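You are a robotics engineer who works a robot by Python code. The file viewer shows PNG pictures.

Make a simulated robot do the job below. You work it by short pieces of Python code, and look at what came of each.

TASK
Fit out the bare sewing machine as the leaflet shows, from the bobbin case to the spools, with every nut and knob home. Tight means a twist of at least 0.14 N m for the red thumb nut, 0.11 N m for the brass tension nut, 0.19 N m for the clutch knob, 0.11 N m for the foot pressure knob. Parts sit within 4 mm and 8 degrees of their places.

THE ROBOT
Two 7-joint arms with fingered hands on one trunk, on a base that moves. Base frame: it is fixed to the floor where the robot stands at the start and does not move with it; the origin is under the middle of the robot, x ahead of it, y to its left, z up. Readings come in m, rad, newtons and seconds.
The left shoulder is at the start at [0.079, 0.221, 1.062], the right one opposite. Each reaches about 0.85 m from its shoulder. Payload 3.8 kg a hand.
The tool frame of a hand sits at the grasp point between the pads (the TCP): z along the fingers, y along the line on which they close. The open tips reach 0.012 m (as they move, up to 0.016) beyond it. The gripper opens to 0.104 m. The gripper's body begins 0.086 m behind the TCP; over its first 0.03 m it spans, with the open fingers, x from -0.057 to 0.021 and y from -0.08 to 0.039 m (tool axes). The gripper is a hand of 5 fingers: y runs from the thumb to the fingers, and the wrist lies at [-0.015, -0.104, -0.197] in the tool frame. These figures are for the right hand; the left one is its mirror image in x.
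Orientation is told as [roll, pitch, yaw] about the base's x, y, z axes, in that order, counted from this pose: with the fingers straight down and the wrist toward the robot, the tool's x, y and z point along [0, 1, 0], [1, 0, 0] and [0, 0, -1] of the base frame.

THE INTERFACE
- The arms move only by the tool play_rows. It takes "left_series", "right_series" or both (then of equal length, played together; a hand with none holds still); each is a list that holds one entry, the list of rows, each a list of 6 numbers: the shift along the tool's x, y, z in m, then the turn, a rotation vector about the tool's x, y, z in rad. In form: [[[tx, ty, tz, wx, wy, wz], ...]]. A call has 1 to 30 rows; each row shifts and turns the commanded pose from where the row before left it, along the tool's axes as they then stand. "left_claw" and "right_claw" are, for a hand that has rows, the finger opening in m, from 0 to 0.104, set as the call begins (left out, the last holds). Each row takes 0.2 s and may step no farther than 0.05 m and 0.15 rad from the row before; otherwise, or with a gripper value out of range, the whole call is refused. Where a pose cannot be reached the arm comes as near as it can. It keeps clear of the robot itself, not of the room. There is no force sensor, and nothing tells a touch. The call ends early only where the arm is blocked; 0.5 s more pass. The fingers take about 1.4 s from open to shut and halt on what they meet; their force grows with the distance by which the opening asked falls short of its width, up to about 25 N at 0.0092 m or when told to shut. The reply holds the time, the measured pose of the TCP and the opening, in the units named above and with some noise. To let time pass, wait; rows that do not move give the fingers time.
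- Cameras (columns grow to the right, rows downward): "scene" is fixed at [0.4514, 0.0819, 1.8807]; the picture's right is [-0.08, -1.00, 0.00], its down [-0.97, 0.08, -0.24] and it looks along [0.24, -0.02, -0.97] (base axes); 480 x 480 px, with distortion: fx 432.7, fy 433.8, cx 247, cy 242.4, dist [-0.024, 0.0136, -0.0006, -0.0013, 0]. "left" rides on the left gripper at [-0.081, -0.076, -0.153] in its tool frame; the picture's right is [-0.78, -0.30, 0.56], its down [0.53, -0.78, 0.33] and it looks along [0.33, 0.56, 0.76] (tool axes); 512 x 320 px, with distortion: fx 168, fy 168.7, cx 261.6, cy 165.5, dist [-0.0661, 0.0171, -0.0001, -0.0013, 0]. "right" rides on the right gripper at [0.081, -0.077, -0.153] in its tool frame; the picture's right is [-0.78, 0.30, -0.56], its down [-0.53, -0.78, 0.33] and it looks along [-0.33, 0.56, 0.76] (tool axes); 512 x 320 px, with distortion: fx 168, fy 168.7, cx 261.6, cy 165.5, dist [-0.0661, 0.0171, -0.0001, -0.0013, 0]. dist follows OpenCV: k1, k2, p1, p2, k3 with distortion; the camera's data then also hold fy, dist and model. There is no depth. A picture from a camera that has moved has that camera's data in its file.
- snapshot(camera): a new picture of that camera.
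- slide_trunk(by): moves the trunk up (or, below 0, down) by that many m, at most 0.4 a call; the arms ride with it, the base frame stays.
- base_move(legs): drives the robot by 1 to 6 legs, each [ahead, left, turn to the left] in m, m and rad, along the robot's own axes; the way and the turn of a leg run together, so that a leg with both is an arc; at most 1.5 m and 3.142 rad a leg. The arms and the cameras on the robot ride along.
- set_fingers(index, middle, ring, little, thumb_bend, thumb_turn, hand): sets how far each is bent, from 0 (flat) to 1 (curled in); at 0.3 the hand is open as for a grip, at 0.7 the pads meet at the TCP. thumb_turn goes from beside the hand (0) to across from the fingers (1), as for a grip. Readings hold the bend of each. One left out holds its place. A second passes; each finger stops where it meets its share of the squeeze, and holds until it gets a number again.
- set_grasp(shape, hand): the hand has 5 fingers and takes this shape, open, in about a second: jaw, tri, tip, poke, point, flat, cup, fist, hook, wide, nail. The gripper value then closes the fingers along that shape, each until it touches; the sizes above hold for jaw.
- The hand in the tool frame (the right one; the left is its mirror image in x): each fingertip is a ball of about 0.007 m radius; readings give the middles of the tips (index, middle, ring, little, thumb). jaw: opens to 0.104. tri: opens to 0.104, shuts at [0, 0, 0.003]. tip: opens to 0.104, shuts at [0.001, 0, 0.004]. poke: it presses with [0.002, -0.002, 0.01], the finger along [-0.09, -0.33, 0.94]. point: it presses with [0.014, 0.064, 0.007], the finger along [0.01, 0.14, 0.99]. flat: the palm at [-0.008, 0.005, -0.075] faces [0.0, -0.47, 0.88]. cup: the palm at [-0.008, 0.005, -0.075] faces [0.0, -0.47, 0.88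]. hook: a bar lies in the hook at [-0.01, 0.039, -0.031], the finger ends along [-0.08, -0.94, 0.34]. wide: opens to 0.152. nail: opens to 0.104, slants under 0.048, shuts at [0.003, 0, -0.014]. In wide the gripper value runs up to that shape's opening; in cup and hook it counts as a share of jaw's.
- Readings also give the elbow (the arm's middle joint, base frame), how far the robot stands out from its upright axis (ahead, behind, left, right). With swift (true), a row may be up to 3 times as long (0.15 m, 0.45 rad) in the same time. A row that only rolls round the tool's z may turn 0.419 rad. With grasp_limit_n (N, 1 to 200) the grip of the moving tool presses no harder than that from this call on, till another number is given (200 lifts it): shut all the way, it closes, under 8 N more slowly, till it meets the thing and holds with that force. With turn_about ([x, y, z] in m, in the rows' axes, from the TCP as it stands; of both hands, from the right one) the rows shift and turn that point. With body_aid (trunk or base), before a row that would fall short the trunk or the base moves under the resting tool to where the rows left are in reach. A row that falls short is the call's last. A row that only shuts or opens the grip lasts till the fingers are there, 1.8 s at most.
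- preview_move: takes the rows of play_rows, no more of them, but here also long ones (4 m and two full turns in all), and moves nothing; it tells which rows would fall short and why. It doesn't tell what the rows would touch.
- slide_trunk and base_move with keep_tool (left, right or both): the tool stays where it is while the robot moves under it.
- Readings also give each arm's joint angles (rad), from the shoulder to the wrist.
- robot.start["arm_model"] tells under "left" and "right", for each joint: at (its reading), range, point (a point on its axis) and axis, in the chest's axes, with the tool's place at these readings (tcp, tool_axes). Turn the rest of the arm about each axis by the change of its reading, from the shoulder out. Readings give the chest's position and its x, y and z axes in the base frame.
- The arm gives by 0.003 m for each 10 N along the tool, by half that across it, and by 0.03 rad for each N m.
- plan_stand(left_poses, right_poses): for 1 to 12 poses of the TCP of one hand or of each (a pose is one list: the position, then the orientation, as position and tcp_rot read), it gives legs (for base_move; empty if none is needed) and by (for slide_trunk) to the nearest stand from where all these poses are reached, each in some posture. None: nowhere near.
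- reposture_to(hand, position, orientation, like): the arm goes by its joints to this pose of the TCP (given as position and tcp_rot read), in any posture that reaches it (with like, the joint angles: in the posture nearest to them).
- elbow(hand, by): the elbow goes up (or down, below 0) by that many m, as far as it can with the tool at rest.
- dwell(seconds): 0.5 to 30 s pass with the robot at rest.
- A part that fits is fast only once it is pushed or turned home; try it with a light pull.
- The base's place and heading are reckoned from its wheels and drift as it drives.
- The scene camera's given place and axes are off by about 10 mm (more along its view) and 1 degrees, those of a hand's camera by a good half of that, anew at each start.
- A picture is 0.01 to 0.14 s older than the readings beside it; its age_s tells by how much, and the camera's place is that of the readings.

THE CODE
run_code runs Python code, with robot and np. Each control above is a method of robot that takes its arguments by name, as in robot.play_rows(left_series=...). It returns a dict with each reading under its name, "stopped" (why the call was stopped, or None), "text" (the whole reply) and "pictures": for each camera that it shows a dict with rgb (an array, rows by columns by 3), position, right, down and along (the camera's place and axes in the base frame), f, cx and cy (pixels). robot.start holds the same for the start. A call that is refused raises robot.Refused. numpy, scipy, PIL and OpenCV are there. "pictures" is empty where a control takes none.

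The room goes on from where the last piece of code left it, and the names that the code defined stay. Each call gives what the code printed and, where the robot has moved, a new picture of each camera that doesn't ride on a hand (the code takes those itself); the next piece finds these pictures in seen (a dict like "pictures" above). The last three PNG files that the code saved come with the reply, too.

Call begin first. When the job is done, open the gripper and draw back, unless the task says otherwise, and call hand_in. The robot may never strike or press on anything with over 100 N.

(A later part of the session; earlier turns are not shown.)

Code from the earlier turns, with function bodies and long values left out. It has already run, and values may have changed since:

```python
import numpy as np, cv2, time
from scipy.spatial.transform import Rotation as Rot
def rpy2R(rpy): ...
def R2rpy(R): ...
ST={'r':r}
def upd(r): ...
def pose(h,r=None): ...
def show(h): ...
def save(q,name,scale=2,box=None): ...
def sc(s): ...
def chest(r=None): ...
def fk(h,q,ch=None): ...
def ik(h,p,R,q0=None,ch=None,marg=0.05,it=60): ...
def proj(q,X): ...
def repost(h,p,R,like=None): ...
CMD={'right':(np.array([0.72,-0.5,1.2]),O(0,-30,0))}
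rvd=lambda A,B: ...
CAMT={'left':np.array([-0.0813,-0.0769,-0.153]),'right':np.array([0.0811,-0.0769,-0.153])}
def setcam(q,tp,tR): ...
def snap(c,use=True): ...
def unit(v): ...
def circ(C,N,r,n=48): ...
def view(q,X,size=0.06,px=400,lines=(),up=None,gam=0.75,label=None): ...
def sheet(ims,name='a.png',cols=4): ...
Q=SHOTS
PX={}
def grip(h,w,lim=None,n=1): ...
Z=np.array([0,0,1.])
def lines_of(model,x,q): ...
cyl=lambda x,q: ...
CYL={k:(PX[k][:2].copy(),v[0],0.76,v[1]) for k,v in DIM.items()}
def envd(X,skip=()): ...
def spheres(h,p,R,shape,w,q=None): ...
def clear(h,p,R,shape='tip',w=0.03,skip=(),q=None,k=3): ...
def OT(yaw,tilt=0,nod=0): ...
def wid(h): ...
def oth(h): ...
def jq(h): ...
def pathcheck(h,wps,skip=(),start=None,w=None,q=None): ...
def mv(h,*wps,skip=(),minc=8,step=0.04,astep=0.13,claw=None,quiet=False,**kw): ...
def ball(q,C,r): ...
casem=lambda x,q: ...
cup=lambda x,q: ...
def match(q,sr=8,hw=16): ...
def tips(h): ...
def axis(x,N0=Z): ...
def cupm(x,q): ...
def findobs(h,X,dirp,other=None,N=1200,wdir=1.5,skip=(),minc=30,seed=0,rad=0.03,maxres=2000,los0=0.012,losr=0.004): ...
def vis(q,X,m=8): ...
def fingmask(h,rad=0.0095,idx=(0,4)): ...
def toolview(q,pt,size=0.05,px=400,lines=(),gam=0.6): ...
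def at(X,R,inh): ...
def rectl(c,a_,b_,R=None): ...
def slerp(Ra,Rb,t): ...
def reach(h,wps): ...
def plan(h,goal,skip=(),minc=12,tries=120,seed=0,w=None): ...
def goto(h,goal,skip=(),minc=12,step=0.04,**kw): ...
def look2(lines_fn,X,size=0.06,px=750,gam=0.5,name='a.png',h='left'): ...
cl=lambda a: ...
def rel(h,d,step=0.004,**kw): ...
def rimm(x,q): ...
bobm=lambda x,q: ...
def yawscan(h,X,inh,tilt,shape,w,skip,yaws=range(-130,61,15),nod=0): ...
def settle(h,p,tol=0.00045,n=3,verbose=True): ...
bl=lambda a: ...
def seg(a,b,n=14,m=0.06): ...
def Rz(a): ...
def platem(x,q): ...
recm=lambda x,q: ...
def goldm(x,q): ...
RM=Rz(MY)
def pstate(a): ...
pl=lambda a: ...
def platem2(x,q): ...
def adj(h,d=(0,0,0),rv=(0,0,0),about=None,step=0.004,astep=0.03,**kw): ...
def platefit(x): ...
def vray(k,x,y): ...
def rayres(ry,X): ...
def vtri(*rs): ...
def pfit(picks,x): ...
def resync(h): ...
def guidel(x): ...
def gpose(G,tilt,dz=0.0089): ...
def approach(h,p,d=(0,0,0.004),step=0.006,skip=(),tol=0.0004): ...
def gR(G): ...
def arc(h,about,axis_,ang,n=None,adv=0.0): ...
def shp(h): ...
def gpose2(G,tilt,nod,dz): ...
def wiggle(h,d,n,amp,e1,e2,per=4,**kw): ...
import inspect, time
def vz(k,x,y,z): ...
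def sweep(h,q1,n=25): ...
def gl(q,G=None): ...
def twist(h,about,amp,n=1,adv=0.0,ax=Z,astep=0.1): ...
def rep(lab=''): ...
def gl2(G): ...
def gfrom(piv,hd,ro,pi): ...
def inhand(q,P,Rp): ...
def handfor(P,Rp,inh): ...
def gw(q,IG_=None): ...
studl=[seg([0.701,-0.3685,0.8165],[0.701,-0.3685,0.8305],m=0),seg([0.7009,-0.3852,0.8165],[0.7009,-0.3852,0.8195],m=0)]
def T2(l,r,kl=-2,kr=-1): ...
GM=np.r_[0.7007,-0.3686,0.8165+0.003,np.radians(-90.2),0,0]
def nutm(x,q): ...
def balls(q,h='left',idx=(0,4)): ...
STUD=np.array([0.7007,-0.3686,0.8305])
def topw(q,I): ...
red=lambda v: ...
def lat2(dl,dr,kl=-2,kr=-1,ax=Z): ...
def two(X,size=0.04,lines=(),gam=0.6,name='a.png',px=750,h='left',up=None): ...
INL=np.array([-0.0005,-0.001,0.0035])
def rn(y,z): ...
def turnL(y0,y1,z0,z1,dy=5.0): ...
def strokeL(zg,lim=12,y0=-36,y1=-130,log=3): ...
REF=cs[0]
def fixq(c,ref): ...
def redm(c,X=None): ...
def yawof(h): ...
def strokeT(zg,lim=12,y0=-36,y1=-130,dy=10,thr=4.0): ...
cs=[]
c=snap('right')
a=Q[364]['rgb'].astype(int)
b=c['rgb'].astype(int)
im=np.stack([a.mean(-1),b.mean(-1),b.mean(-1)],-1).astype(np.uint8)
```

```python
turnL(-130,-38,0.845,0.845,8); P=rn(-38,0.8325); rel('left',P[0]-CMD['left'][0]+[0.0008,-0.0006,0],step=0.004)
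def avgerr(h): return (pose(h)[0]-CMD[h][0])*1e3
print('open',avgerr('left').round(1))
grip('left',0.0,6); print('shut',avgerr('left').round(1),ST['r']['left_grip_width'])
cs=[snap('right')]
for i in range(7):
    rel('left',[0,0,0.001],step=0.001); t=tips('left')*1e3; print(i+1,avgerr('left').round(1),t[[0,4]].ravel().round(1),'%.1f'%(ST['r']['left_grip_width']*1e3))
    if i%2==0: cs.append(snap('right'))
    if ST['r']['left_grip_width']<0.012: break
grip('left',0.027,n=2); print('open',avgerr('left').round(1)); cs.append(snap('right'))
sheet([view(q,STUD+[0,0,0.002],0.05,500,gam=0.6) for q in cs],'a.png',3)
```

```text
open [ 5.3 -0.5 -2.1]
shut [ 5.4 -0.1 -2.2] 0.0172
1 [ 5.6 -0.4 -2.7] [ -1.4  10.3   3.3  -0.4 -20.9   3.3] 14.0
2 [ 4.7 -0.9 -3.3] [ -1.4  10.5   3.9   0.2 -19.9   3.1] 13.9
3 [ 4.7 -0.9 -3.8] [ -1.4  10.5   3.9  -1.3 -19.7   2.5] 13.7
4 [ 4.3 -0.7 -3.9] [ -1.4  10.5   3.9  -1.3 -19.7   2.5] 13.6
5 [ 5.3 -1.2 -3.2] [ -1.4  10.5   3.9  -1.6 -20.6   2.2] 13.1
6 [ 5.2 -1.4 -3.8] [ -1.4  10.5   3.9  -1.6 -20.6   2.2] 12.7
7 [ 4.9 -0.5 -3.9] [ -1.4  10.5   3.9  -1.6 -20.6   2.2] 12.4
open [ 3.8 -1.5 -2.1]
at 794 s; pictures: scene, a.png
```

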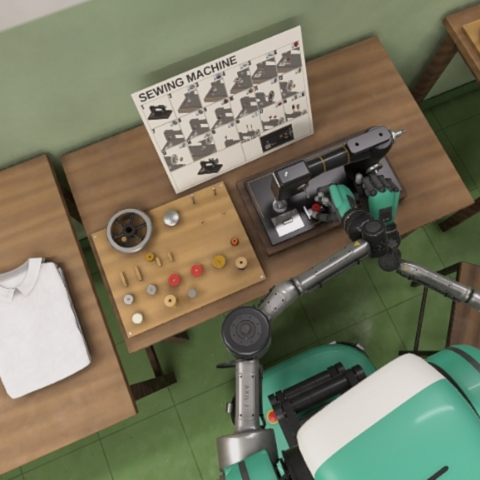

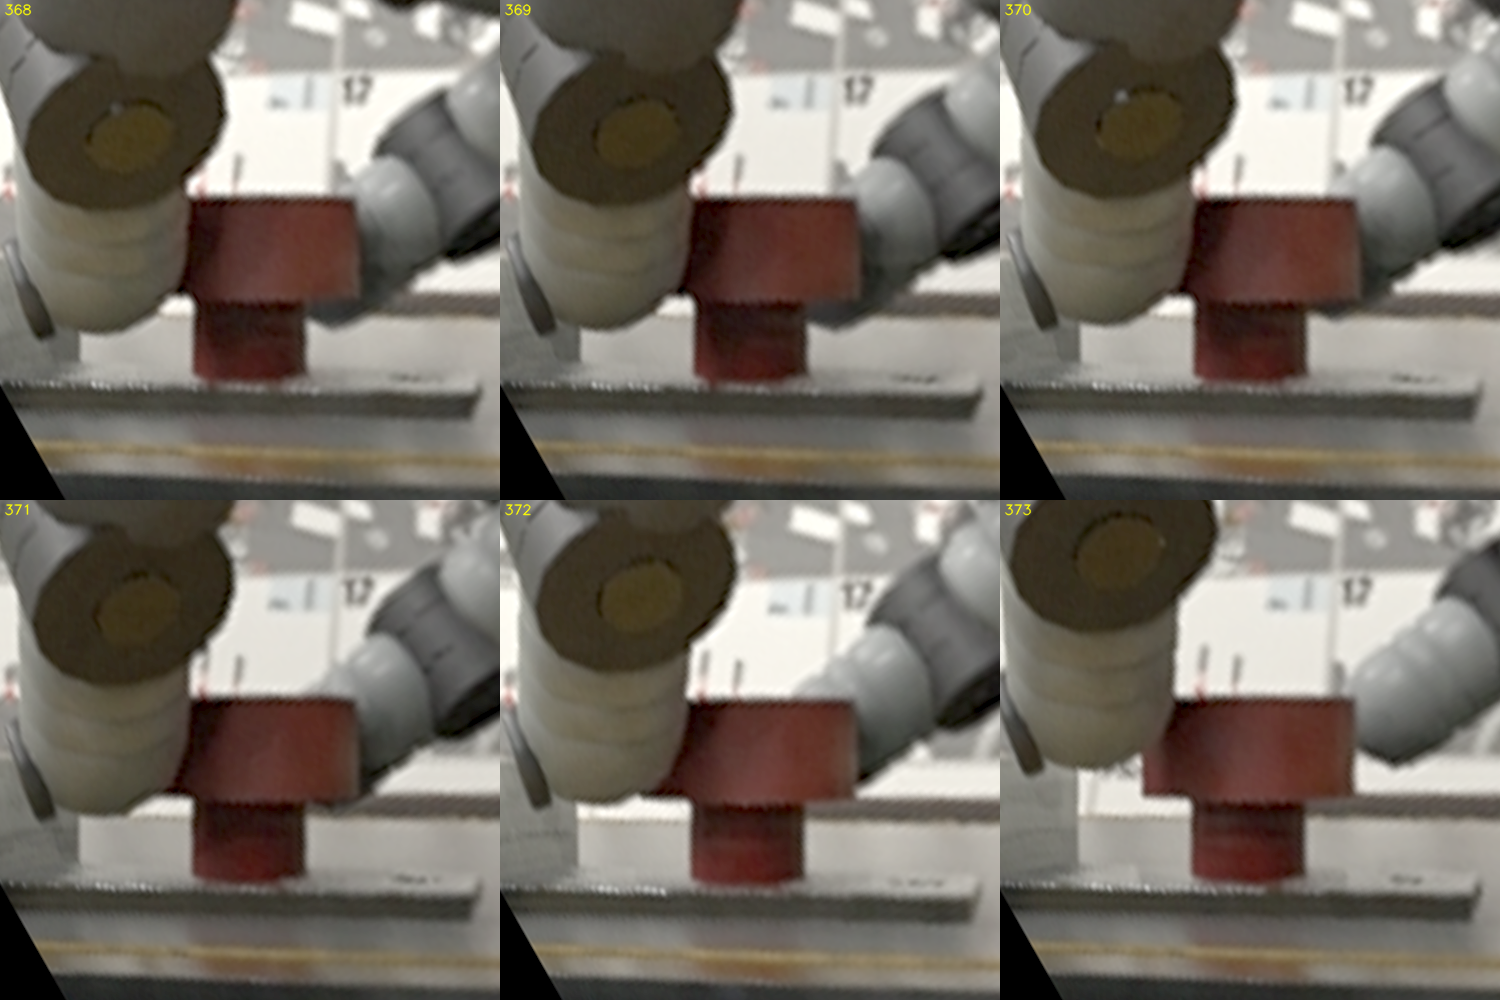

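```python
rel('left',[0,0,0.005],step=0.003)
a=snap('left'); print((a['vp']-CMD['left'][0])*1e3,rvd(CMD['left'][1],a['vR']),a['nm'])
def resync(h,a=None):
    a=a or snap(h); e=(a['vp']-CMD[h][0])*1e3; r=rvd(CMD[h][1],a['vR']); CMD[h]=(a['vp'].copy(),a['vR'].copy()); return e.round(1),r.round(4)
print(resync('left',a))
def rn(y,z):
    R=OT(y,40); return at(np.r_[STUD[:2],z],R,INL),R
turnL(-38,-40,0.845,0.845); P=rn(-40,0.8345); rel('left',P[0]-CMD['left'][0],step=0.004); print(avgerr('left').round(1))
grip('left',0.0,23); print(avgerr('left').round(1),(tips('left')[[0,4]]*1e3).ravel().round(1),ST['r']['left_grip_width'])
cs=[snap('right')]
for y in range(-46,-90,-6):
    turnL(y+6,y,0.8345,0.8345,3); t=tips('left')*1e3; print(y,avgerr('left').round(1),rvd(CMD['left'][1],pose('left')[1]).round(3),t[[0,4]].ravel().round(1),'dx %.1f'%(t[0,0]-t[4,0]),'%.1f'%(ST['r']['left_grip_width']*1e3))
    if y%18==8 or y==-88: cs.append(snap('right'))
    if abs(t[0,0]-t[4,0])>8 or np.abs(avgerr('left')).max()>5: break
cs.append(snap('right'))
sheet([view(q,STUD+[0,0,0.002],0.05,500,gam=0.6) for q in cs],'a.png',3)
```

```text
[ 4.2051 -1.786  -2.7374] [-0.0169 -0.0042 -0.0151] 11
(array([ 4.2, -1.8, -2.7]), array([-0.0169, -0.0042, -0.0151]))
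[0.1 1.2 0.8]
[0.4 1.5 1. ] [ -0.3  14.    3.5  -1.4 -14.9   3.4] 0.014
-46 [0.1 0.4 1.1] [-0.001 -0.001 -0.001] [ -0.2  14.8   3.6  -1.6 -15.    2.6] dx 1.4 14.2
-52 [-3.3 -1.5  0.3] [-0.003 -0.004  0.008] [  0.4  14.1   3.8  -1.6 -15.    2.6] dx 2.0 14.0
-58 [-3.6 -1.5  0.7] [0.003 0.002 0.002] [ -0.6  13.7   3.7  -1.7 -13.9   2.6] dx 1.1 15.5
-64 [-1.6 -0.9  1.9] [ 0.004 -0.001  0.004] [ -0.6  13.7   3.7  -2.8 -14.    2.4] dx 2.2 14.3
-70 [-1.9 -0.9  2.1] [ 0.001 -0.003  0.001] [ -0.3  12.7   3.5  -2.8 -14.    2.4] dx 2.5 14.1
-76 [-2.5 -0.3  2.9] [ 0.001 -0.001 -0.001] [ -0.3  12.7   3.5  -2.8 -14.    2.4] dx 2.5 14.1
-82 [-2.6 -0.   2.7] [ 0.003 -0.001 -0.003] [ -0.3  12.7   3.5  -2.8 -14.    2.4] dx 2.5 14.2
-88 [-3.7  1.4  2.1] [ 0.006 -0.003 -0.001] [ -0.3  12.7   3.5  -2.8 -14.    2.4] dx 2.5 14.2
at 805 s; pictures: scene, a.png
```

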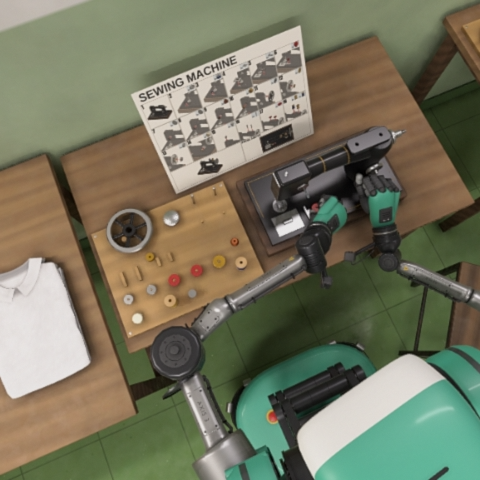

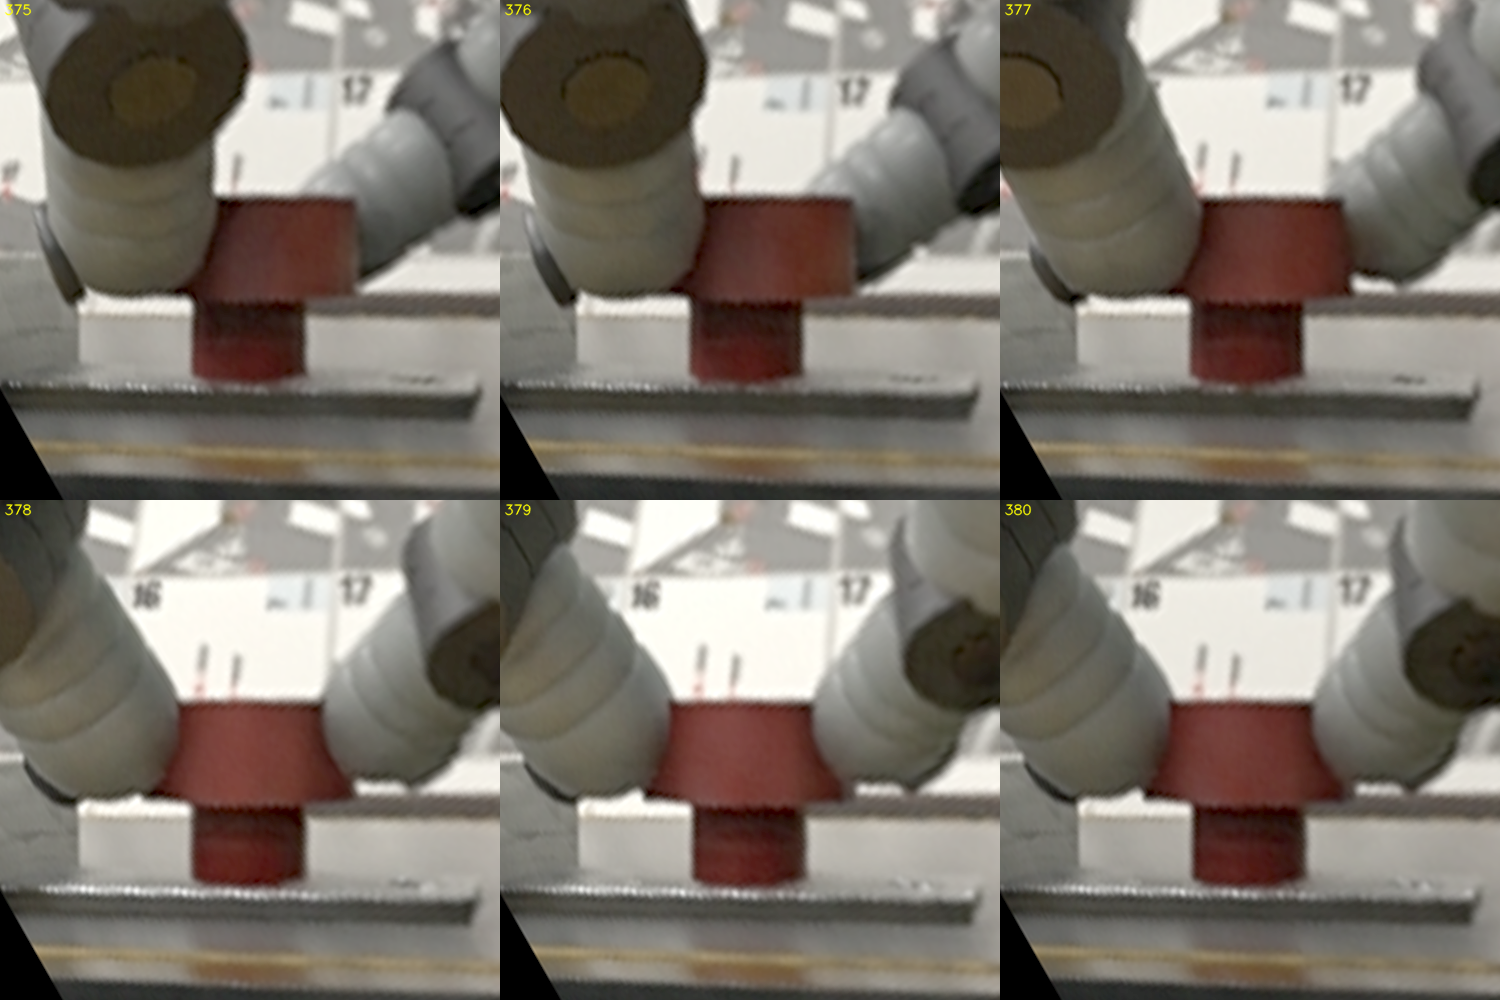

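```python
grip('left',0.022,n=2); print('open',avgerr('left').round(1),(tips('left')[[0,4]]*1e3).ravel().round(1))
rel('left',[0,0,0.009],step=0.003); grip('left',0.027); print('up',avgerr('left').round(1))
turnL(-88,-45,0.8435,0.8435,6); print(avgerr('left').round(1)); P=rn(-45,0.8330); rel('left',P[0]-CMD['left'][0],step=0.004); print(avgerr('left').round(1))
grip('left',0.0,25); print('shut',avgerr('left').round(1),(tips('left')[[0,4]]*1e3).ravel().round(1),ST['r']['left_grip_width'])
Rl=CMD['left'][1]; rec=[]; cs=[]
s=0
for s1 in (0,1,2,3,2,1,0,-1,-2,-3,-2,-1,0):
    rel('left',Rl[:,0]*(s1-s)*1e-3,step=0.002); s=s1; e=Rl.T@avgerr('left'); t=tips('left')*1e3; rec.append((s,e[0],t[0,0],t[4,0])); print(s,e.round(1),t[[0,4]].ravel().round(1))
    if abs(s)==3: cs.append((snap('left'),snap('right')))
rec=np.array(rec); print(np.polyfit(rec[:,0],rec[:,1:],1))
sheet([view(fixq(q,cs[0][i]) if i else q,STUD+[0,0,0.002],0.05,380,gam=0.6) for P in cs for i,q in enumerate(P)],'a.png',4)
```

```text
open [-0.9  0.4  0.9] [ -0.7  17.    4.3  -3.6 -17.4   2.6]
up [0.4 1.2 1. ]
[-0.6  0.6  0.5]
[ 0.9 -0.8  0.6]
shut [ 0.5 -1.1  0.1] [ -1.1  12.5   4.    0.6 -15.5   2. ] 0.0133
0 [ 0.1  1.  -0.4] [ -1.1  12.5   4.   -1.2 -14.3   1.9]
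1 [-0.7  1.2 -0.4] [ -1.1  12.5   4.   -0.3 -15.8   1.9]
2 [-1.3  0.9 -0.3] [ -1.1  12.5   4.   -0.7 -15.    2.3]
3 [-1.9  1.  -0.5] [ -1.1  12.5   4.   -2.3 -14.9   2.5]
2 [-0.9  1.1 -0.4] [ -1.1  12.5   4.   -2.3 -14.9   2.5]
1 [-0.   1.  -0.5] [ -1.1  12.5   4.   -2.3 -14.9   2.5]
0 [ 0.5  1.  -0.3] [ -1.1  12.5   4.   -0.3 -15.4   2.1]
-1 [ 1.5  1.  -0.4] [ -1.1  12.5   4.   -0.3 -15.4   2.1]
-2 [2.  0.4 0.8] [ -1.1  12.5   4.    0.  -14.9   2.5]
-3 [2.3 0.4 0.7] [ -1.1  12.5   4.    0.  -14.9   2.5]
-2 [1.3 0.4 0.7] [ -1.1  12.5   4.    0.  -14.9   2.5]
-1 [0.7 0.4 0.8] [ -1.1  12.5   4.    0.  -14.9   2.5]
0 [0.4 0.7 0.8] [ -1.1  12.5   4.   -1.1 -15.7   1.9]
[[-0.6963  0.     -0.4   ]
 [ 0.3119 -1.1    -0.8308]]
at 819 s; pictures: scene, a.png
```

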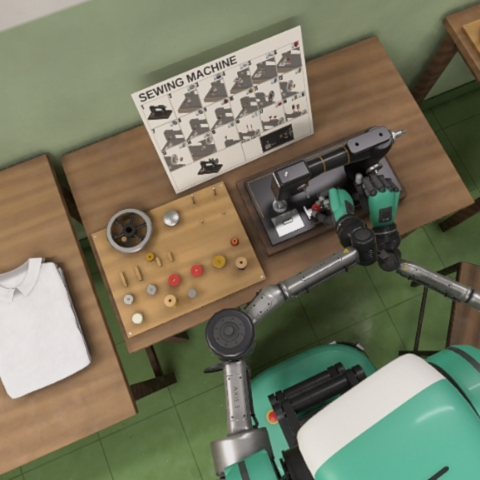

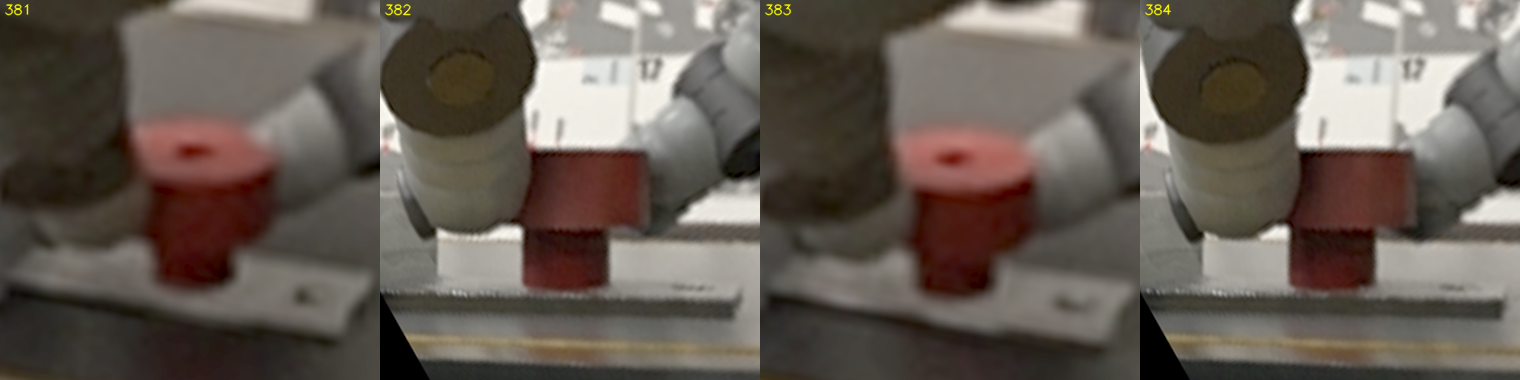

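```python
for y in range(-50,-70,-5):
    turnL(y+5,y,0.8330,0.8330,2.5); t=tips('left')*1e3; print(y,avgerr('left').round(1),t[[0,4]].ravel().round(1),'dx %.1f'%(t[0,0]-t[4,0]))
    if np.abs(avgerr('left')).max()>4.5: break
grip('left',0.024,n=2); rel('left',[0,0,0.012],step=0.003); grip('left',0.03)
mv('left',(CMD['left'][0]+[-0.05,0.02,0.012],OT(-80,40)),step=0.02)
a,c=two(STUD+[0,0.003,0],0.07)
CYL['rednutM']=(STUD[:2].copy(),0.011,0.82,0.838)
```

```text
-50 [ 2.2 -0.2 -0. ] [ -1.1  12.5   4.   -1.6 -14.5   1.2] dx 0.5
-55 [2.4 0.2 0.3] [ -1.1  12.5   4.   -2.7 -14.7   2.2] dx 1.6
-60 [1.8 2.3 1.4] [ -0.1  13.5   4.3  -3.6 -15.    2.2] dx 3.5
-65 [1.9 2.4 1.3] [ -0.1  13.5   4.3  -3.6 -15.    2.2] dx 3.5
mv left (9.2, 'fence', 'thumb') (46.0, 'index', 'palm')
nm 21 53 vp-cmd [0.8 1.3 0.9] w 0.0273 [  0.   21.9   3.9   0.2 -23.8   3.9]
at 827 s; pictures: scene, a.png
```

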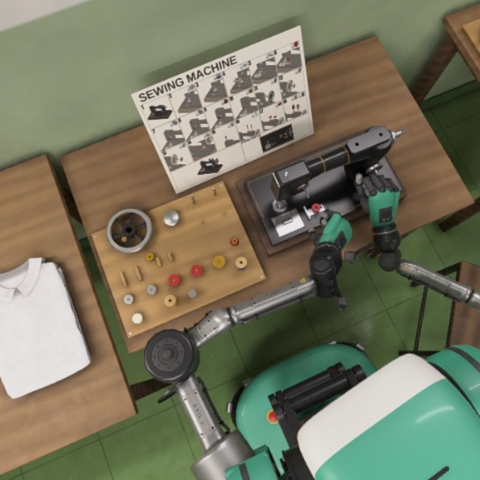

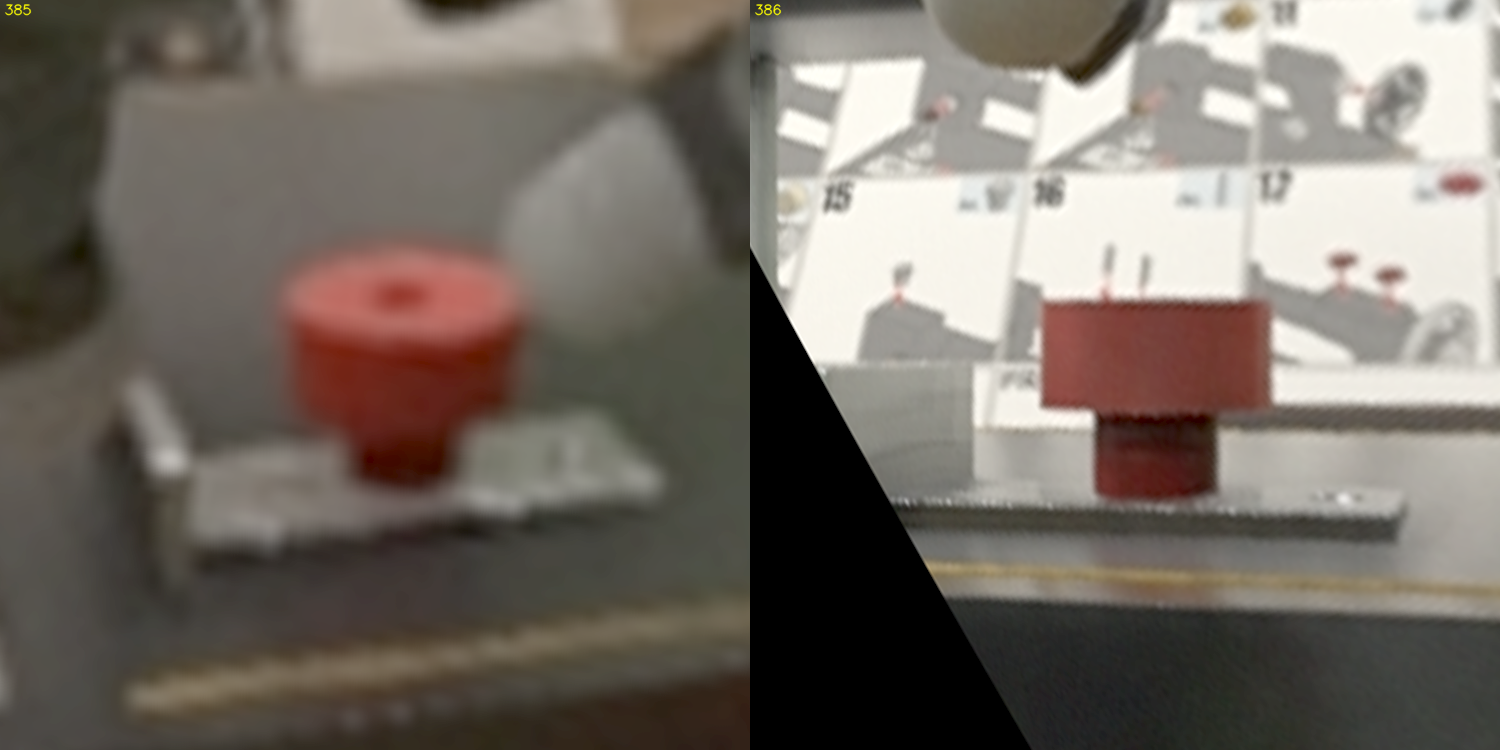

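```python
AXN=RM@np.array([1.,0,0]); print(AXN)
def RH(roll,ax=None):
    "tool z along ax (default machine +n); roll 0: tool y up; roll>0 clockwise seen from behind the hand"
    z=unit(AXN if ax is None else ax); y=unit(Z-z*z[2]); x=np.cross(y,z); return np.c_[x,y,z]@Rot.from_rotvec([0,0,np.radians(roll)]).as_matrix()
TS=np.array([0.737,-0.336,0.929])
seeds={'left':[[1.0,0.6,-0.6,1.8,0.8,-1.0,0.3],[0.5,0.3,-0.8,1.8,0,0.5,0],[0.8,0.5,-1.2,1.8,-1,0.8,0.5],[0.8,0.5,-1.2,1.8,1.5,0.8,-1]],
       'right':[[1.0,0.6,-0.6,1.8,-0.8,-1.0,0.3],[0.5,0.3,-0.8,1.8,0,0.5,0],[0.8,0.5,-1.2,1.8,-1,0.8,0.5],[0.3,1.0,-0.5,2,-1.3,-1,2]]}
for h in ('left','right'):
    for ro in range(-180,180,30):
        R=RH(ro); p=at(TS-AXN*0.012,R,np.array([0,-0.001,0.0035])); o=[]
        for s in seeds[h]:
            q,e=ik(h,p,R,s,marg=0.15)
            if e<1e-3: o.append(q)
        print(h,ro,clear(h,p,R,'tri',0.02,('tstud','tbase','head'),o[0] if o else None,k=2),[q.round(1).tolist() for q in o[:2]])
```

```text
[ 1.     -0.0093  0.    ]
left -180 [(12.8, 'arm', 'thumb'), (34.9, 'bars', 'index')] [[1.8, -0.1, -1.7, 1.5, 0.7, -1.5, -1.5], [2.4, -0.3, -2.1, 1.5, 1.2, -1.1, -1.2]]
left -150 [(9.2, 'arm', 'thumb'), (33.7, 'bars', 'index')] [[1.9, -0.3, -1.8, 1.3, -2.4, 1.7, 1.3]]
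left -120 [(10.8, 'arm', 'thumb'), (33.2, 'bars', 'mid')] []
left -90 [(15.3, 'arm', 'thumb'), (40.1, 'bars', 'mid')] []
left -60 [(20.7, 'arm', 'thumb'), (45.4, 'hstud', 'index')] []
left -30 [(13.3, 'arm', 'index'), (35.0, 'table', 'wrist')] [[0.9, -0.3, -1.2, 1.1, -1.6, -1.5, 2.2], [0.9, -0.3, -1.2, 1.1, 1.5, 1.5, -0.9]]
left 0 [(7.7, 'arm', 'index'), (29.4, 'table', 'wrist')] [[0.6, -0.2, -0.9, 1.4, -2.1, -1.0, 1.9], [0.5, -0.3, -0.8, 1.4, 0.9, 0.9, -1.2]]
left 30 [(9.3, 'arm', 'index'), (28.5, 'table', 'cam')] [[0.6, -0.0, -0.9, 1.6, -1.9, -0.6, 1.3], [0.4, -0.3, -0.7, 1.6, 0.6, 0.4, -1.4]]
left 60 [(7.4, 'arm', 'mid'), (27.3, 'table', 'cam')] [[0.8, 0.2, -1.0, 1.8, -1.1, -0.5, 0.4], [0.4, -0.2, -0.7, 1.8, -0.6, -0.1, -0.7]]
left 90 [(10.4, 'arm', 'mid'), (48.1, 'bars', 'thumb')] [[1.2, 0.3, -1.3, 1.9, -0.4, -0.8, -0.3], [1.0, 0.2, -1.1, 1.9, -0.4, -0.7, -0.5]]
left 120 [(16.2, 'arm', 'mid'), (50.8, 'bars', 'index')] [[1.5, 0.3, -1.5, 1.8, 0.1, -1.0, -0.7], [1.6, 0.3, -1.6, 1.8, 0.2, -1.0, -0.6]]
left 150 [(19.5, 'arm', 'thumb'), (41.8, 'bars', 'index')] [[1.7, 0.1, -1.6, 1.7, 0.5, -1.3, -1.1], [2.1, 0.1, -1.9, 1.7, 0.7, -1.1, -0.8]]
right -180 [(12.8, 'arm', 'thumb'), (34.9, 'bars', 'mid')] [[1.5, 0.9, -1.3, 2.2, 0.5, -1.4, -1.8], [2.5, 0.6, -2.4, 2.2, 0.7, -1.0, -1.2]]
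right -150 [(9.2, 'arm', 'thumb'), (33.7, 'bars', 'mid')] [[1.4, 1.1, -1.3, 2.3, 0.6, -1.0, -1.5], [2.4, 0.9, -2.4, 2.3, 0.5, -0.7, -0.9]]
right -120 [(10.8, 'arm', 'thumb'), (33.2, 'bars', 'index')] [[1.3, 1.2, -1.2, 2.3, 0.4, -0.5, -1.0], [1.7, 1.2, -1.6, 2.3, 0.2, -0.5, -0.7]]
right -90 [(15.3, 'arm', 'thumb'), (40.1, 'bars', 'index')] [[0.8, 1.2, -0.9, 2.2, -0.5, -0.3, 0.0], [0.7, 1.1, -0.7, 2.2, -0.2, -0.2, -0.2]]
right -60 [(20.7, 'arm', 'thumb'), (27.4, 'table', 'cam')] [[0.3, 0.8, -0.4, 2.1, -1.7, -0.1, 1.3], [0.2, 0.6, -0.3, 2.1, -0.2, 0.0, -0.3]]
right -30 [(13.3, 'arm', 'mid'), (28.4, 'table', 'cam')] [[0.4, 0.7, -0.6, 2.0, -1.9, -0.6, 1.8], [0.2, 0.2, -0.2, 2.0, 0.0, 0.3, -0.4]]
right 0 [(7.7, 'arm', 'mid'), (29.5, 'table', 'wrist')] [[0.4, 0.6, -0.6, 1.9, -1.8, -0.9, 2.0], [0.1, -0.1, -0.2, 1.9, 0.2, 0.4, -0.4]]
right 30 [(9.3, 'arm', 'mid'), (34.7, 'table', 'wrist')] [[0.4, 0.4, -0.7, 1.9, -1.7, -1.1, 2.3], [0.1, -0.2, -0.2, 1.9, 0.6, 0.5, -0.5]]
right 60 [(7.4, 'arm', 'index'), (41.7, 'bars', 'thumb')] [[0.4, 0.2, -0.6, 1.9, -1.5, -1.2, 2.4], [0.2, -0.2, -0.3, 1.9, 1.2, 0.8, -0.6]]
right 90 [(10.4, 'arm', 'index'), (40.2, 'rednutM', 'little')] [[0.4, 0.0, -0.6, 2.0, -1.3, -1.3, 2.6], [0.3, -0.3, -0.4, 2.0, 1.6, 1.1, -0.6]]
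right 120 [(16.2, 'arm', 'index'), (35.8, 'fence', 'little')] [[0.4, -0.2, -0.5, 2.0, -1.1, -1.4, 2.7], [0.4, -0.3, -0.4, 2.0, 2.0, 1.3, -0.4]]
right 150 [(19.5, 'arm', 'thumb'), (41.8, 'bars', 'mid')] [[1.5, 0.7, -1.4, 2.1, 0.3, -1.8, -2.2], [0.4, -0.3, -0.4, 2.1, 2.4, 1.5, -0.2]]
at 827 s; pictures: none, as the robot has not moved
```

```python
upd(robot.set_grasp(shape='tri',hand='left')); grip('left',0.034,8)
INT3=np.array([0,-0.001,0.0035])
oth_=[]; q=np.array([1.2,0.3,-1.3,1.9,-0.4,-0.8,-0.3])
for ro,dn in ((90,0.012),(90,0.05),(50,0.03),(130,0.03),(170,0.03)):
    R=RH(ro); p=at(TS-AXN*dn,R,INT3); q,e=ik('left',p,R,q); oth_.append((p,R,'tri',0.03,q))
XT=TS-AXN*0.016
OB=[findobs('right',XT,dd,other=oth_,skip=('tstud','tbase'),minc=12,wdir=1.2,N=900,los0=0.045,losr=-0.004) for dd in ([-0.15,-1,0.0],[-0.3,-0.8,-0.4],[-0.2,-0.8,0.5])]
```

```text
obs [ 0.8215 -0.5648  0.9983] [-27. -46.  60.] D 0.291 dir [-0.29 -0.91  0.29] uv [66. 48.]
obs [ 0.6676 -0.5401  1.0025] [-13. -27.  -0.] D 0.255 dir [-0.71 -0.36  0.61] uv [64. 85.]
obs [ 0.8632 -0.4079  0.9553] [-26. -28.  64.] D 0.145 dir [-0.23 -0.8   0.56] uv [99. 76.]
at 829 s; pictures: scene
```

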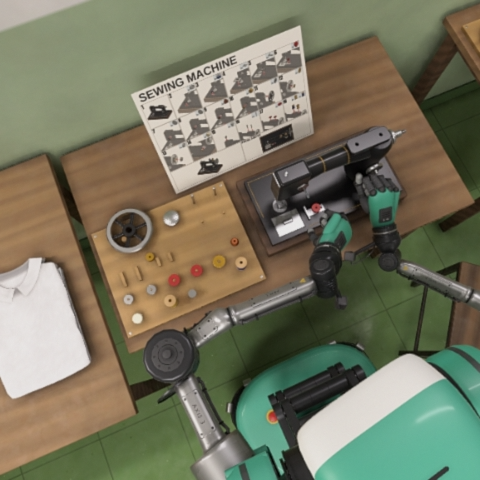

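```python
def findobs2(h,X,dirp,other=None,N=2500,M=1500,wdir=1.5,skip=(),minc=14,seed=0,rad=0.025,maxres=1800,los0=0.012,losr=0.002,hhc=0.02,sd=None,dmin=0.07):
    rg=np.random.default_rng(seed); X=np.array(X,float); dirp=unit(dirp); o=oth(h)
    others=other or [(*CMD[o],shp(o),wid(o),jq(o))]; OS=[spheres(o,*t) for t in others]; Y=np.vstack([t[0] for t in OS]); b=np.concatenate([t[1] for t in OS]); ch=chest()
    dummy=dict(cam=h); sd=sd or [jq(h)]
    def f(c3,R,thr,qs):
        p=c3-R@CAMT[h]; c=setcam(dummy,p,R)
        if not vis(c,X,20): return -9,None
        v=c3-X; D=np.linalg.norm(v); cosa=-(v@c['along'])/D; res=min(maxres,168/D/cosa**1.2)
        if D<dmin: return -9,None
        s=np.log(res)-wdir*np.arccos(np.clip(v@dirp/D,-1,1))**2*2
        if s<=thr: return -9,None
        if not all(vis(c,P,2) for P in circ(X,v,rad,8)[:8]): return -9,None
        S,a,_=spheres(h,p,R,'fist',0.03)
        if min((d-a).min() for d in envd(S).values())<minc/1e3: return -9,None
        L=X+v*np.r_[np.linspace(los0,0.06,8)/D,np.linspace(0.07/D,1,10)][:,None]
        if (np.linalg.norm(L[:,None]-Y[None],axis=2)-b).min()<losr: return -9,None
        if min(d.min() for d in envd(L,skip).values())<0.002: return -9,None
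        if (np.linalg.norm(S[:,None]-Y[None],axis=2)-a[:,None]-b).min()<hhc: return -9,None
        for q0 in qs:
            q,e=ik(h,p,R,q0,ch,marg=0.2,it=25)
            if e<1e-3 and q[3]>0.5: break
        else: return -9,None
        S,a,_=spheres(h,p,R,'fist',0.03,q)
        if min((d-a).min() for d in envd(S).values())<minc/1e3: return -9,None
        if (np.linalg.norm(S[:,None]-Y[None],axis=2)-a[:,None]-b).min()<hhc: return -9,None
        return s,q
    c0=setcam(dummy,np.zeros(3),np.eye(3)); Rc=np.c_[c0['right'],c0['down'],c0['along']]; pool=[]
    for k in range(N):
        c3=X+unit(dirp+rg.normal(0,0.25,3))*rg.uniform(0.08,0.26); dv=unit(X-c3); dt=Rc@unit([rg.uniform(-1.4,1.4),rg.uniform(-0.85,0.85),1])
        R=Rot.from_rotvec(dv*rg.uniform(-np.pi,np.pi)).as_matrix()@Rot.align_vectors([dv],[dt])[0].as_matrix()
        s,q=f(c3,R,-8 if len(pool)<3 else sorted([t[0] for t in pool])[-3],sd)
        if q is not None: pool.append((s,c3,R,q))
    out=[]
    for s,c3,R,q in sorted(pool,key=lambda t:-t[0])[:3]:
        for k in range(M//3):
            m=rg.choice([0.3,1,2]); c4=c3+rg.normal(0,0.007*m,3); R4=Rot.from_rotvec(rg.normal(0,0.07*m,3)).as_matrix()@R; s4,q4=f(c4,R4,s,[q])
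            if q4 is not None: s,c3,R,q=s4,c4,R4,q4
        p=c3-R@CAMT[h]; v=c3-X; print('obs s %.2f'%s,p.round(3),np.degrees(R2rpy(R)).round(0),'D %.3f'%np.linalg.norm(v),'dir',unit(v).round(2),'uv',proj(setcam(dummy,p,R),X).round(0),'q',q.round(1)); out.append((p,R,q))
    return out
t0=time.time()
OB=findobs2('right',XT,[-0.15,-1,-0.1],other=oth_,skip=('tstud','tbase'),los0=0.05,losr=-0.006,sd=[jq('right'),[0.8,1.2,-0.9,2.2,-0.5,-0.3,0.0],[1.4,1.1,-1.3,2.3,0.6,-1.0,-1.5]]); print(time.time()-t0)
```

```text
obs s 7.46 [ 0.746 -0.433  1.075] [-119.  -30.  138.] D 0.170 dir [-0.25 -0.96 -0.11] uv [84. 63.] q [ 0.7  0.7 -0.2  1.5 -0.2  1.1  0.2]
obs s 7.49 [ 0.754 -0.392  1.074] [-115.  -20.  134.] D 0.148 dir [-0.16 -0.98 -0.08] uv [130.  58.] q [ 1.4  1.1 -1.2  1.5 -2.6 -1.1  2.7]
obs s 7.50 [ 0.75  -0.342  1.064] [-115.   -7.  127.] D 0.118 dir [-0.15 -0.98 -0.1 ] uv [182.  71.] q [ 1.6  1.1 -1.6  1.6 -2.6 -0.9  2.4]
3.62548828125
at 829 s; pictures: none, as the robot has not moved
```

```python
def sweep(h,q1,n=30,q0=None):
    q0=jq(h) if q0 is None else q0; worst=(1e9,); o=oth(h); Y,b,M=spheres(o,*CMD[o],shp(o),wid(o),jq(o)); wh=1e9
    for s in np.linspace(0,1,n):
        q=q0+(q1-q0)*s; p,R=fk(h,q)[:2]; X,a,N=spheres(h,p,R,shp(h),wid(h),q)
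        for k,d in envd(X,()).items():
            j=(d-a).argmin(); worst=min(worst,(round(float((d-a)[j])*1e3,1),k,N[j],round(float(s),2)))
        wh=min(wh,float((np.linalg.norm(X[:,None]-Y[None],axis=2)-a[:,None]-b[None]).min()))
    return worst,round(wh*1e3,1)
def jgoto(h,goal,minc=45,skip=(),seed=0):
    "goal=(p,R,q): retreat, change posture in free air, approach"
    p1,R1,q1=goal; rg=np.random.default_rng(seed); p0,R0=CMD[h]; bestc=None
    for k in range(150):
        a=p0+np.array([-rg.uniform(0,0.14),rg.uniform(-0.08,0.08),rg.uniform(0,0.16)])*(k>0); b=p1+np.array([-rg.uniform(0,0.16),rg.uniform(-0.1,0.1),rg.uniform(0,0.14)])
        qa,ea=ik(h,a,R0,jq(h),marg=0.1); qb,eb=ik(h,b,R1,q1,marg=0.1)
        if ea>1e-3 or eb>1e-3: continue
        w,wh=sweep(h,qb,15,qa); sc=min(w[0],wh,90)-100*(np.linalg.norm(a-p0)+np.linalg.norm(b-p1))
        if min(w[0],wh)<minc or (bestc and sc<bestc[0]): continue
        c,ch,e=pathcheck(h,[(a,R0)],skip); c2,ch2,e2=pathcheck(h,[(p1,R1)],skip,start=(b,R1),q=qb)
        if min(c[0],c2[0])<9 or min(ch[0],ch2[0])<15 or max(e,e2)>2e-3: continue
        bestc=(sc,a,b,qb,w,wh)
    if bestc is None: raise RuntimeError('no jpath')
    sc,a,b,qb,w,wh=bestc; print('via',a.round(3),b.round(3),w,wh)
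    if np.linalg.norm(a-p0)>0.002: mv(h,(a,R0),skip=skip)
    w,wh=sweep(h,qb); assert min(w[0],wh)>minc-12,(w,wh)
    r=repost(h,b,R1,qb); CMD[h]=(b,R1)
    if r.get('stopped') or np.linalg.norm(pose(h)[0]-b)>0.005: raise RuntimeError(r['text'][:400])
    return mv(h,(p1,R1),skip=skip)
R=RH(90); p=at(TS-AXN*0.06,R,INT3)
goto('left',(p,R)); aS=snap('left'); print(aS['nm']); show('left')
R=OT(0); pD=at(PX['disc1'],R,INT3)
goto('left',(pD+[0,0,0.05],R)); show('left')
jgoto('right',OB[0]); show('right'); cS=snap('right'); print(cS['nm'])
tl=[seg(TS,TS-AXN*0.028,m=0)]
sheet([view(q,XT,0.07,750,tl,gam=0.55) for q in(aS,cS)],'a.png',2)
```

```text
mv left (30.5, 'tstud', 'thumb') (52.5, 'index', 'cam')
71
left p [ 0.6748 -0.3355  0.9291] rpy [ 90.2   0.  -90.6] w 0.0322 q [ 1.7   0.33 -1.84  2.   -0.36 -1.07  0.26] t 830.9
OFF [0.0034 0.0019 0.0014] [-0.002  -0.003  -0.0083]
time_s: 834.8
left_position: [0.6221, 0.3188, 0.8403]
left_tcp_rot: [-0.002, -0.003, 0.332]
left_grip_width: 0.0322
left_shape: tri
left_bend: [0.57, 0.57, 0.95, 0.96, 0.58, 1.0]
left_fingertips: [[-0.0093, 0.024, 0.004], [0.0092, 0.0249, 0.0041], [0.0249, -0.0076, -0.0547], [0.0355, -0.0077, -0.062
mv left (20.6, 'yellow', 'thumb') (69.3, 'palm', 'cam')
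left p [0.6928 0.0929 0.8403] rpy [-0.1 -0.2 -0.5] w 0.0322 q [ 1.44  1.28 -1.24  1.99  1.03 -1.1   0.79] t 834.8
Traceback (most recent call last):
  File "code167", line 33, in <module>
    jgoto('right',OB[0]); show('right'); cS=snap('right'); print(cS['nm'])
    ~~~~~^^^^^^^^^^^^^^^
  File "code167", line 22, in jgoto
    if bestc is None: raise RuntimeError('no jpath')
                      ^^^^^^^^^^^^^^^^^^^^^^^^^^^^^^
RuntimeError: no jpath
at 835 s; pictures: scene
```

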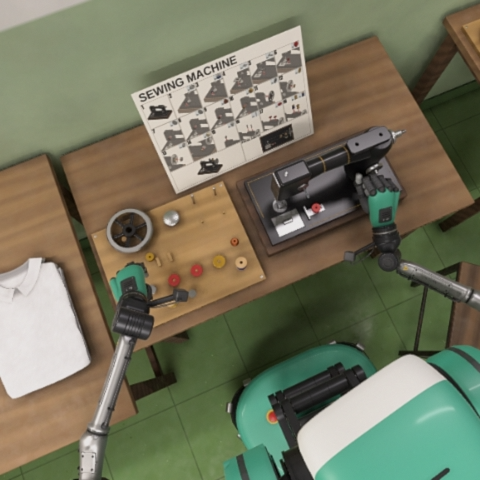

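```python
aD=snap('left'); print(resync('left',aD),aD['nm'])
p0,R0=CMD['right']; print(p0,clear('right',p0,R0,'fist',0.03,(),jq('right')))
for d in ([-0.04,0,0],[-0.06,0,0.05],[-0.08,-0.05,0.1],[-0.08,-0.1,0.15]):
    qa,e=ik('right',p0+d,R0); print(d,qa.round(2),e.round(4),pathcheck('right',[(p0+d,R0)]))
for k in range(3):
  for d in ([-0.05,0,0.05],[-0.08,-0.05,0.1]):
    qb,e=ik('right',OB[k][0]+d,OB[k][1],OB[k][2]); print(k,d,qb.round(2),e.round(4),pathcheck('right',[OB[k][:2]],start=(OB[k][0]+d,OB[k][1]),q=qb),sweep('right',qb,15,qa))
DM=np.r_[PX['disc1'],0.012,0.003]
sheet([view(aS,XT,0.07,750,[seg(TS,TS-AXN*0.028,m=0)],gam=0.55),view(aD,PX['disc1'],0.05,750,lines_of(cyl,DM,aD),gam=0.8)],'a.png',2)
```

```text
(array([3.4, 1.6, 0.9]), array([0.0029, 0.0029, 0.0085])) 0
[ 0.7289 -0.5056  0.8644] [(12.1, 'dial', 'fing'), (16.7, 'pillar', 'fing'), (24.6, 'table', 'wrist')]
[-0.04, 0, 0] [ 0.14  1.1  -0.53  2.07 -1.38 -1.07  2.18] 0.0 ((23.1, 'dial', 'fing'), (390.2, 'cam', 'cam'), 0.0)
[-0.06, 0, 0.05] [ 0.03  1.27 -0.41  2.25 -1.22 -1.14  2.12] 0.0 ((21.8, 'dial', 'fing'), (381.3, 'cam', 'cam'), 0.0)
[-0.08, -0.05, 0.1] [ 0.01  1.91 -0.47  2.36 -0.95 -1.46  2.49] 0.0001 ((18.1, 'dial', 'fing'), (390.1, 'cam', 'cam'), 0.0001)
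[-0.08, -0.1, 0.15] [ 0.27  2.15 -0.69  2.35 -0.88 -1.38  2.73] 0.0 ((15.3, 'dial', 'fing'), (391.6, 'cam', 'cam'), 0.0001)
0 [-0.05, 0, 0.05] [ 0.59  0.83 -0.06  1.74 -0.11  0.95  0.23] 0.0 ((19.9, 'dial', 'cam'), (409.8, 'thumb', 'cam'), 0.0) ((-10.4, 'pillar', 'thumb', 0.43), 399.7)
0 [-0.08, -0.05, 0.1] [ 0.52  0.96  0.11  1.78 -0.01  0.97  0.34] 0.0 ((19.9, 'dial', 'cam'), (411.7, 'thumb', 'cam'), 0.0) ((-2.9, 'top', 'thumb', 0.5), 432.4)
1 [-0.05, 0, 0.05] [ 1.39  1.28 -1.19  1.76 -2.57 -0.99  2.75] 0.0002 ((14.3, 'pillar', 'wrist'), (372.8, 'thumb', 'cam'), 0.0) ((61.6, 'pillar', 'cam', 1.0), 373.2)
1 [-0.08, -0.05, 0.1] [ 1.45  1.44 -1.15  1.8  -2.56 -1.04  2.9 ] 0.0 ((14.3, 'pillar', 'wrist'), (375.9, 'thumb', 'cam'), 0.0) ((97.3, 'pillar', 'cam', 1.0), 431.0)
2 [-0.05, 0, 0.05] [ 1.7   1.28 -1.53  1.87 -2.54 -0.83  2.45] 0.0001 ((22.9, 'pillar', 'wrist'), (322.1, 'fing', 'cam'), 0.0) ((61.0, 'arm', 'cam', 1.0), 323.2)
2 [-0.08, -0.05, 0.1] [ 1.81  1.45 -1.51  1.93 -2.61 -0.87  2.65] 0.0 ((22.9, 'pillar', 'wrist'), (324.7, 'fing', 'cam'), 0.0) ((92.5, 'pillar', 'cam', 1.0), 380.2)
at 835 s; pictures: a.png
```

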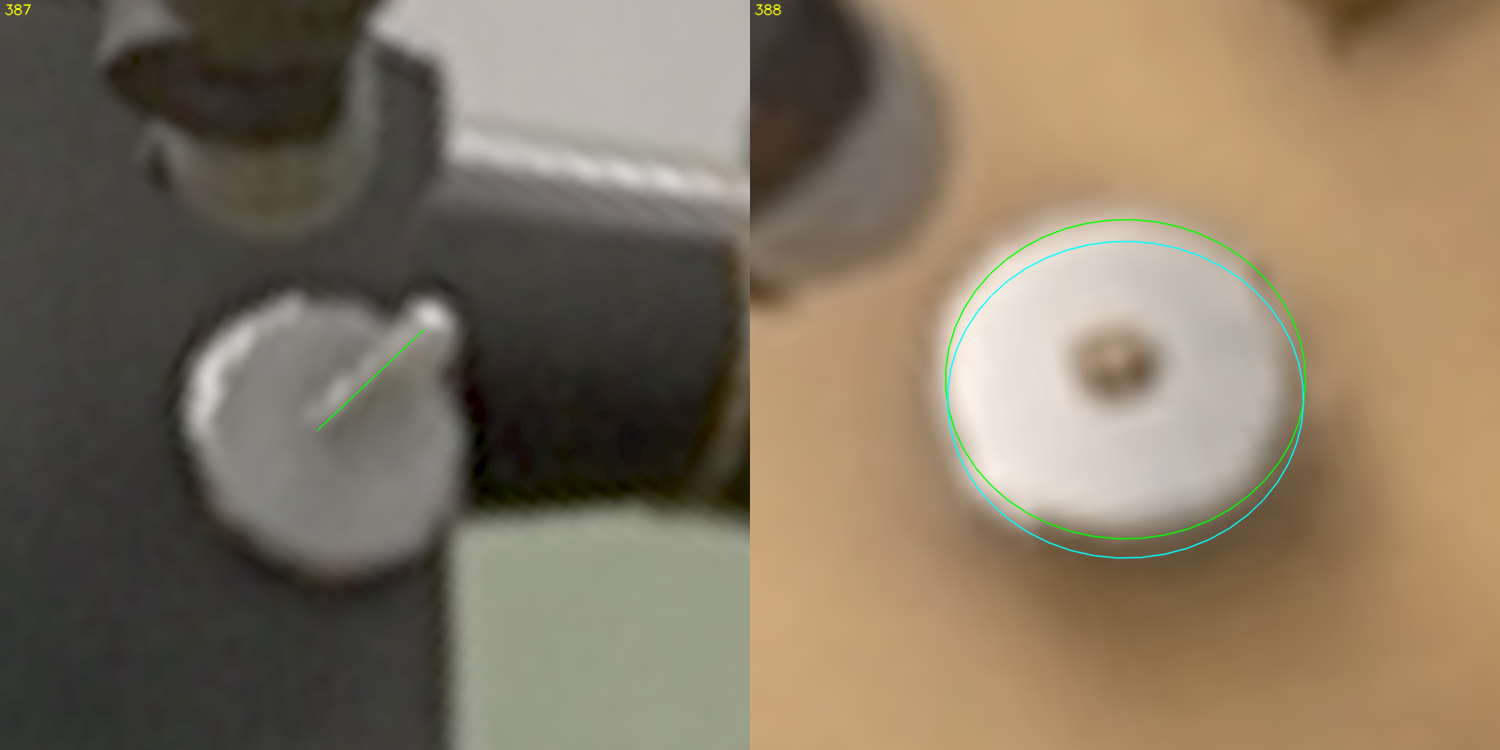

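```python
jgoto('right',OB[1]); show('right'); cS=snap('right'); print(cS['nm'],(cS['vp']-CMD['right'][0])*1e3)
tl=[seg(TS,TS-AXN*0.028,m=0)]
sheet([view(q,XT,0.07,750,tl,gam=0.55) for q in(aS,cS)],'a.png',2); save(cS,'b.png',2.5)
```

```text
via [ 0.608 -0.546  0.887] [ 0.647 -0.349  1.097] (94.0, 'bed', 'thumb', 0.0) 319.0
OFF [ 0.0007  0.0019 -0.0004] [-0.0665 -1.3145 -0.1498]
time_s: 836.0
left_position: [0.6224, 0.3186, 0.8403]
left_tcp_rot: [0.0, -0.005, 0.332]
left_grip_width: 0.0322
left_shape: tri
left_bend: [0.57, 0.57, 0.95, 0.96, 0.58, 1.0]
left_fingertips: [[-0.0093, 0.024, 0.004], [0.0092, 0.0249, 0.0041], [0.0249, -0.0076, -0.0547], [0.0355, -0.0077, -0.0622],
mv right (21.7, 'dial', 'fing') (393.2, 'cam', 'cam')
Traceback (most recent call last):
  File "code169", line 2, in <module>
    jgoto('right',OB[1]); show('right'); cS=snap('right'); print(cS['nm'],(cS['vp']-CMD['right'][0])*1e3)
    ~~~~~^^^^^^^^^^^^^^^
  File "code167", line 26, in jgoto
    r=repost(h,b,R1,qb); CMD[h]=(b,R1)
  File "code20", line 11, in repost
    return upd(robot.reposture_to(**a))
               ~~~~~~~~~~~~~~~~~~^^^^^
Refused: it found no way there; nothing moved
at 836 s; pictures: scene
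```

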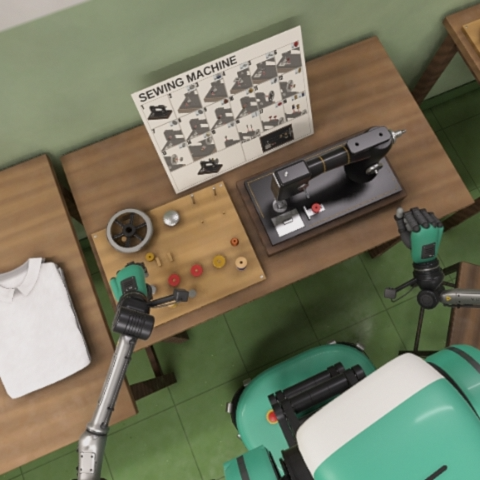

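```python
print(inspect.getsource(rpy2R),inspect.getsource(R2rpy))
R0=np.array([[0,1,0],[1,0,0],[0,0,-1.]]).T
show('right'); print(rvd(pose('right')[1],CMD['right'][1]))
import types,dis
used=set()
def names(co):
    s={i.argval for i in dis.get_instructions(co) if i.opname=='LOAD_GLOBAL'}
    for c in co.co_consts:
        if isinstance(c,types.CodeType): s|=names(c)
    return s
for k,v in list(globals().items()):
    f=getattr(v,'__wrapped__',v)
    if isinstance(f,types.FunctionType) and f.__globals__ is globals(): used|=names(f.__code__)
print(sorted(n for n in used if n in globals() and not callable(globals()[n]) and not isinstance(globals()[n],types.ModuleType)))
```

```text
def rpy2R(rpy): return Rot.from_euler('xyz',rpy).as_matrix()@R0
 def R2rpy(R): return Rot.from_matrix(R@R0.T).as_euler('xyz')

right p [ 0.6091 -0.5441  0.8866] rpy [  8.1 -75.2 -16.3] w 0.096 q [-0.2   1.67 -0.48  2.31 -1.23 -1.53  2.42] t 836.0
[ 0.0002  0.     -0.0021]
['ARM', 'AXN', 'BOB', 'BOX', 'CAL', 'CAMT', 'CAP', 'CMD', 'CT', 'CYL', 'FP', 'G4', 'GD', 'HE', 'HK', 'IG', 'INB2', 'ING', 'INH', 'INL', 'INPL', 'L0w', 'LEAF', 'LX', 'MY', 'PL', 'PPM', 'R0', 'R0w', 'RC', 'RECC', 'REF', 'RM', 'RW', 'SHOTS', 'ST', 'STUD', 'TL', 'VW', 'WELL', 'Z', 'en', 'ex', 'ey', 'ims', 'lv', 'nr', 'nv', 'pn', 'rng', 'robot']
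at 836 s; pictures: none, as the robot has not moved
```

```python
R0_SAFE=R0.copy()
jgoto('right',OB[1]); show('right'); cS=snap('right'); print(cS['nm'],(cS['vp']-CMD['right'][0])*1e3)
tl=[seg(TS,TS-AXN*0.028,m=0)]
sheet([view(q,XT,0.07,750,tl,gam=0.55) for q in(aS,cS)],'a.png',2); save(cS,'b.png',2.5)
```

```text
via [ 0.607 -0.568  0.9  ] [ 0.65  -0.437  1.172] (104.2, 'bed', 'thumb', 0.0) 424.3
mv right (99.0, 'bed', 'thumb') (451.8, 'cam', 'cam')
mv right (14.3, 'pillar', 'wrist') (375.9, 'thumb', 'cam')
right p [ 0.7532 -0.3921  1.0751] rpy [-115.7  -20.   133.8] w 0.096 q [ 1.42  1.1  -1.31  1.5  -2.61 -1.11  2.71] t 841.5
35 [-1.1506  0.8106  0.4605]
at 842 s; pictures: scene, a.png, b.png
```

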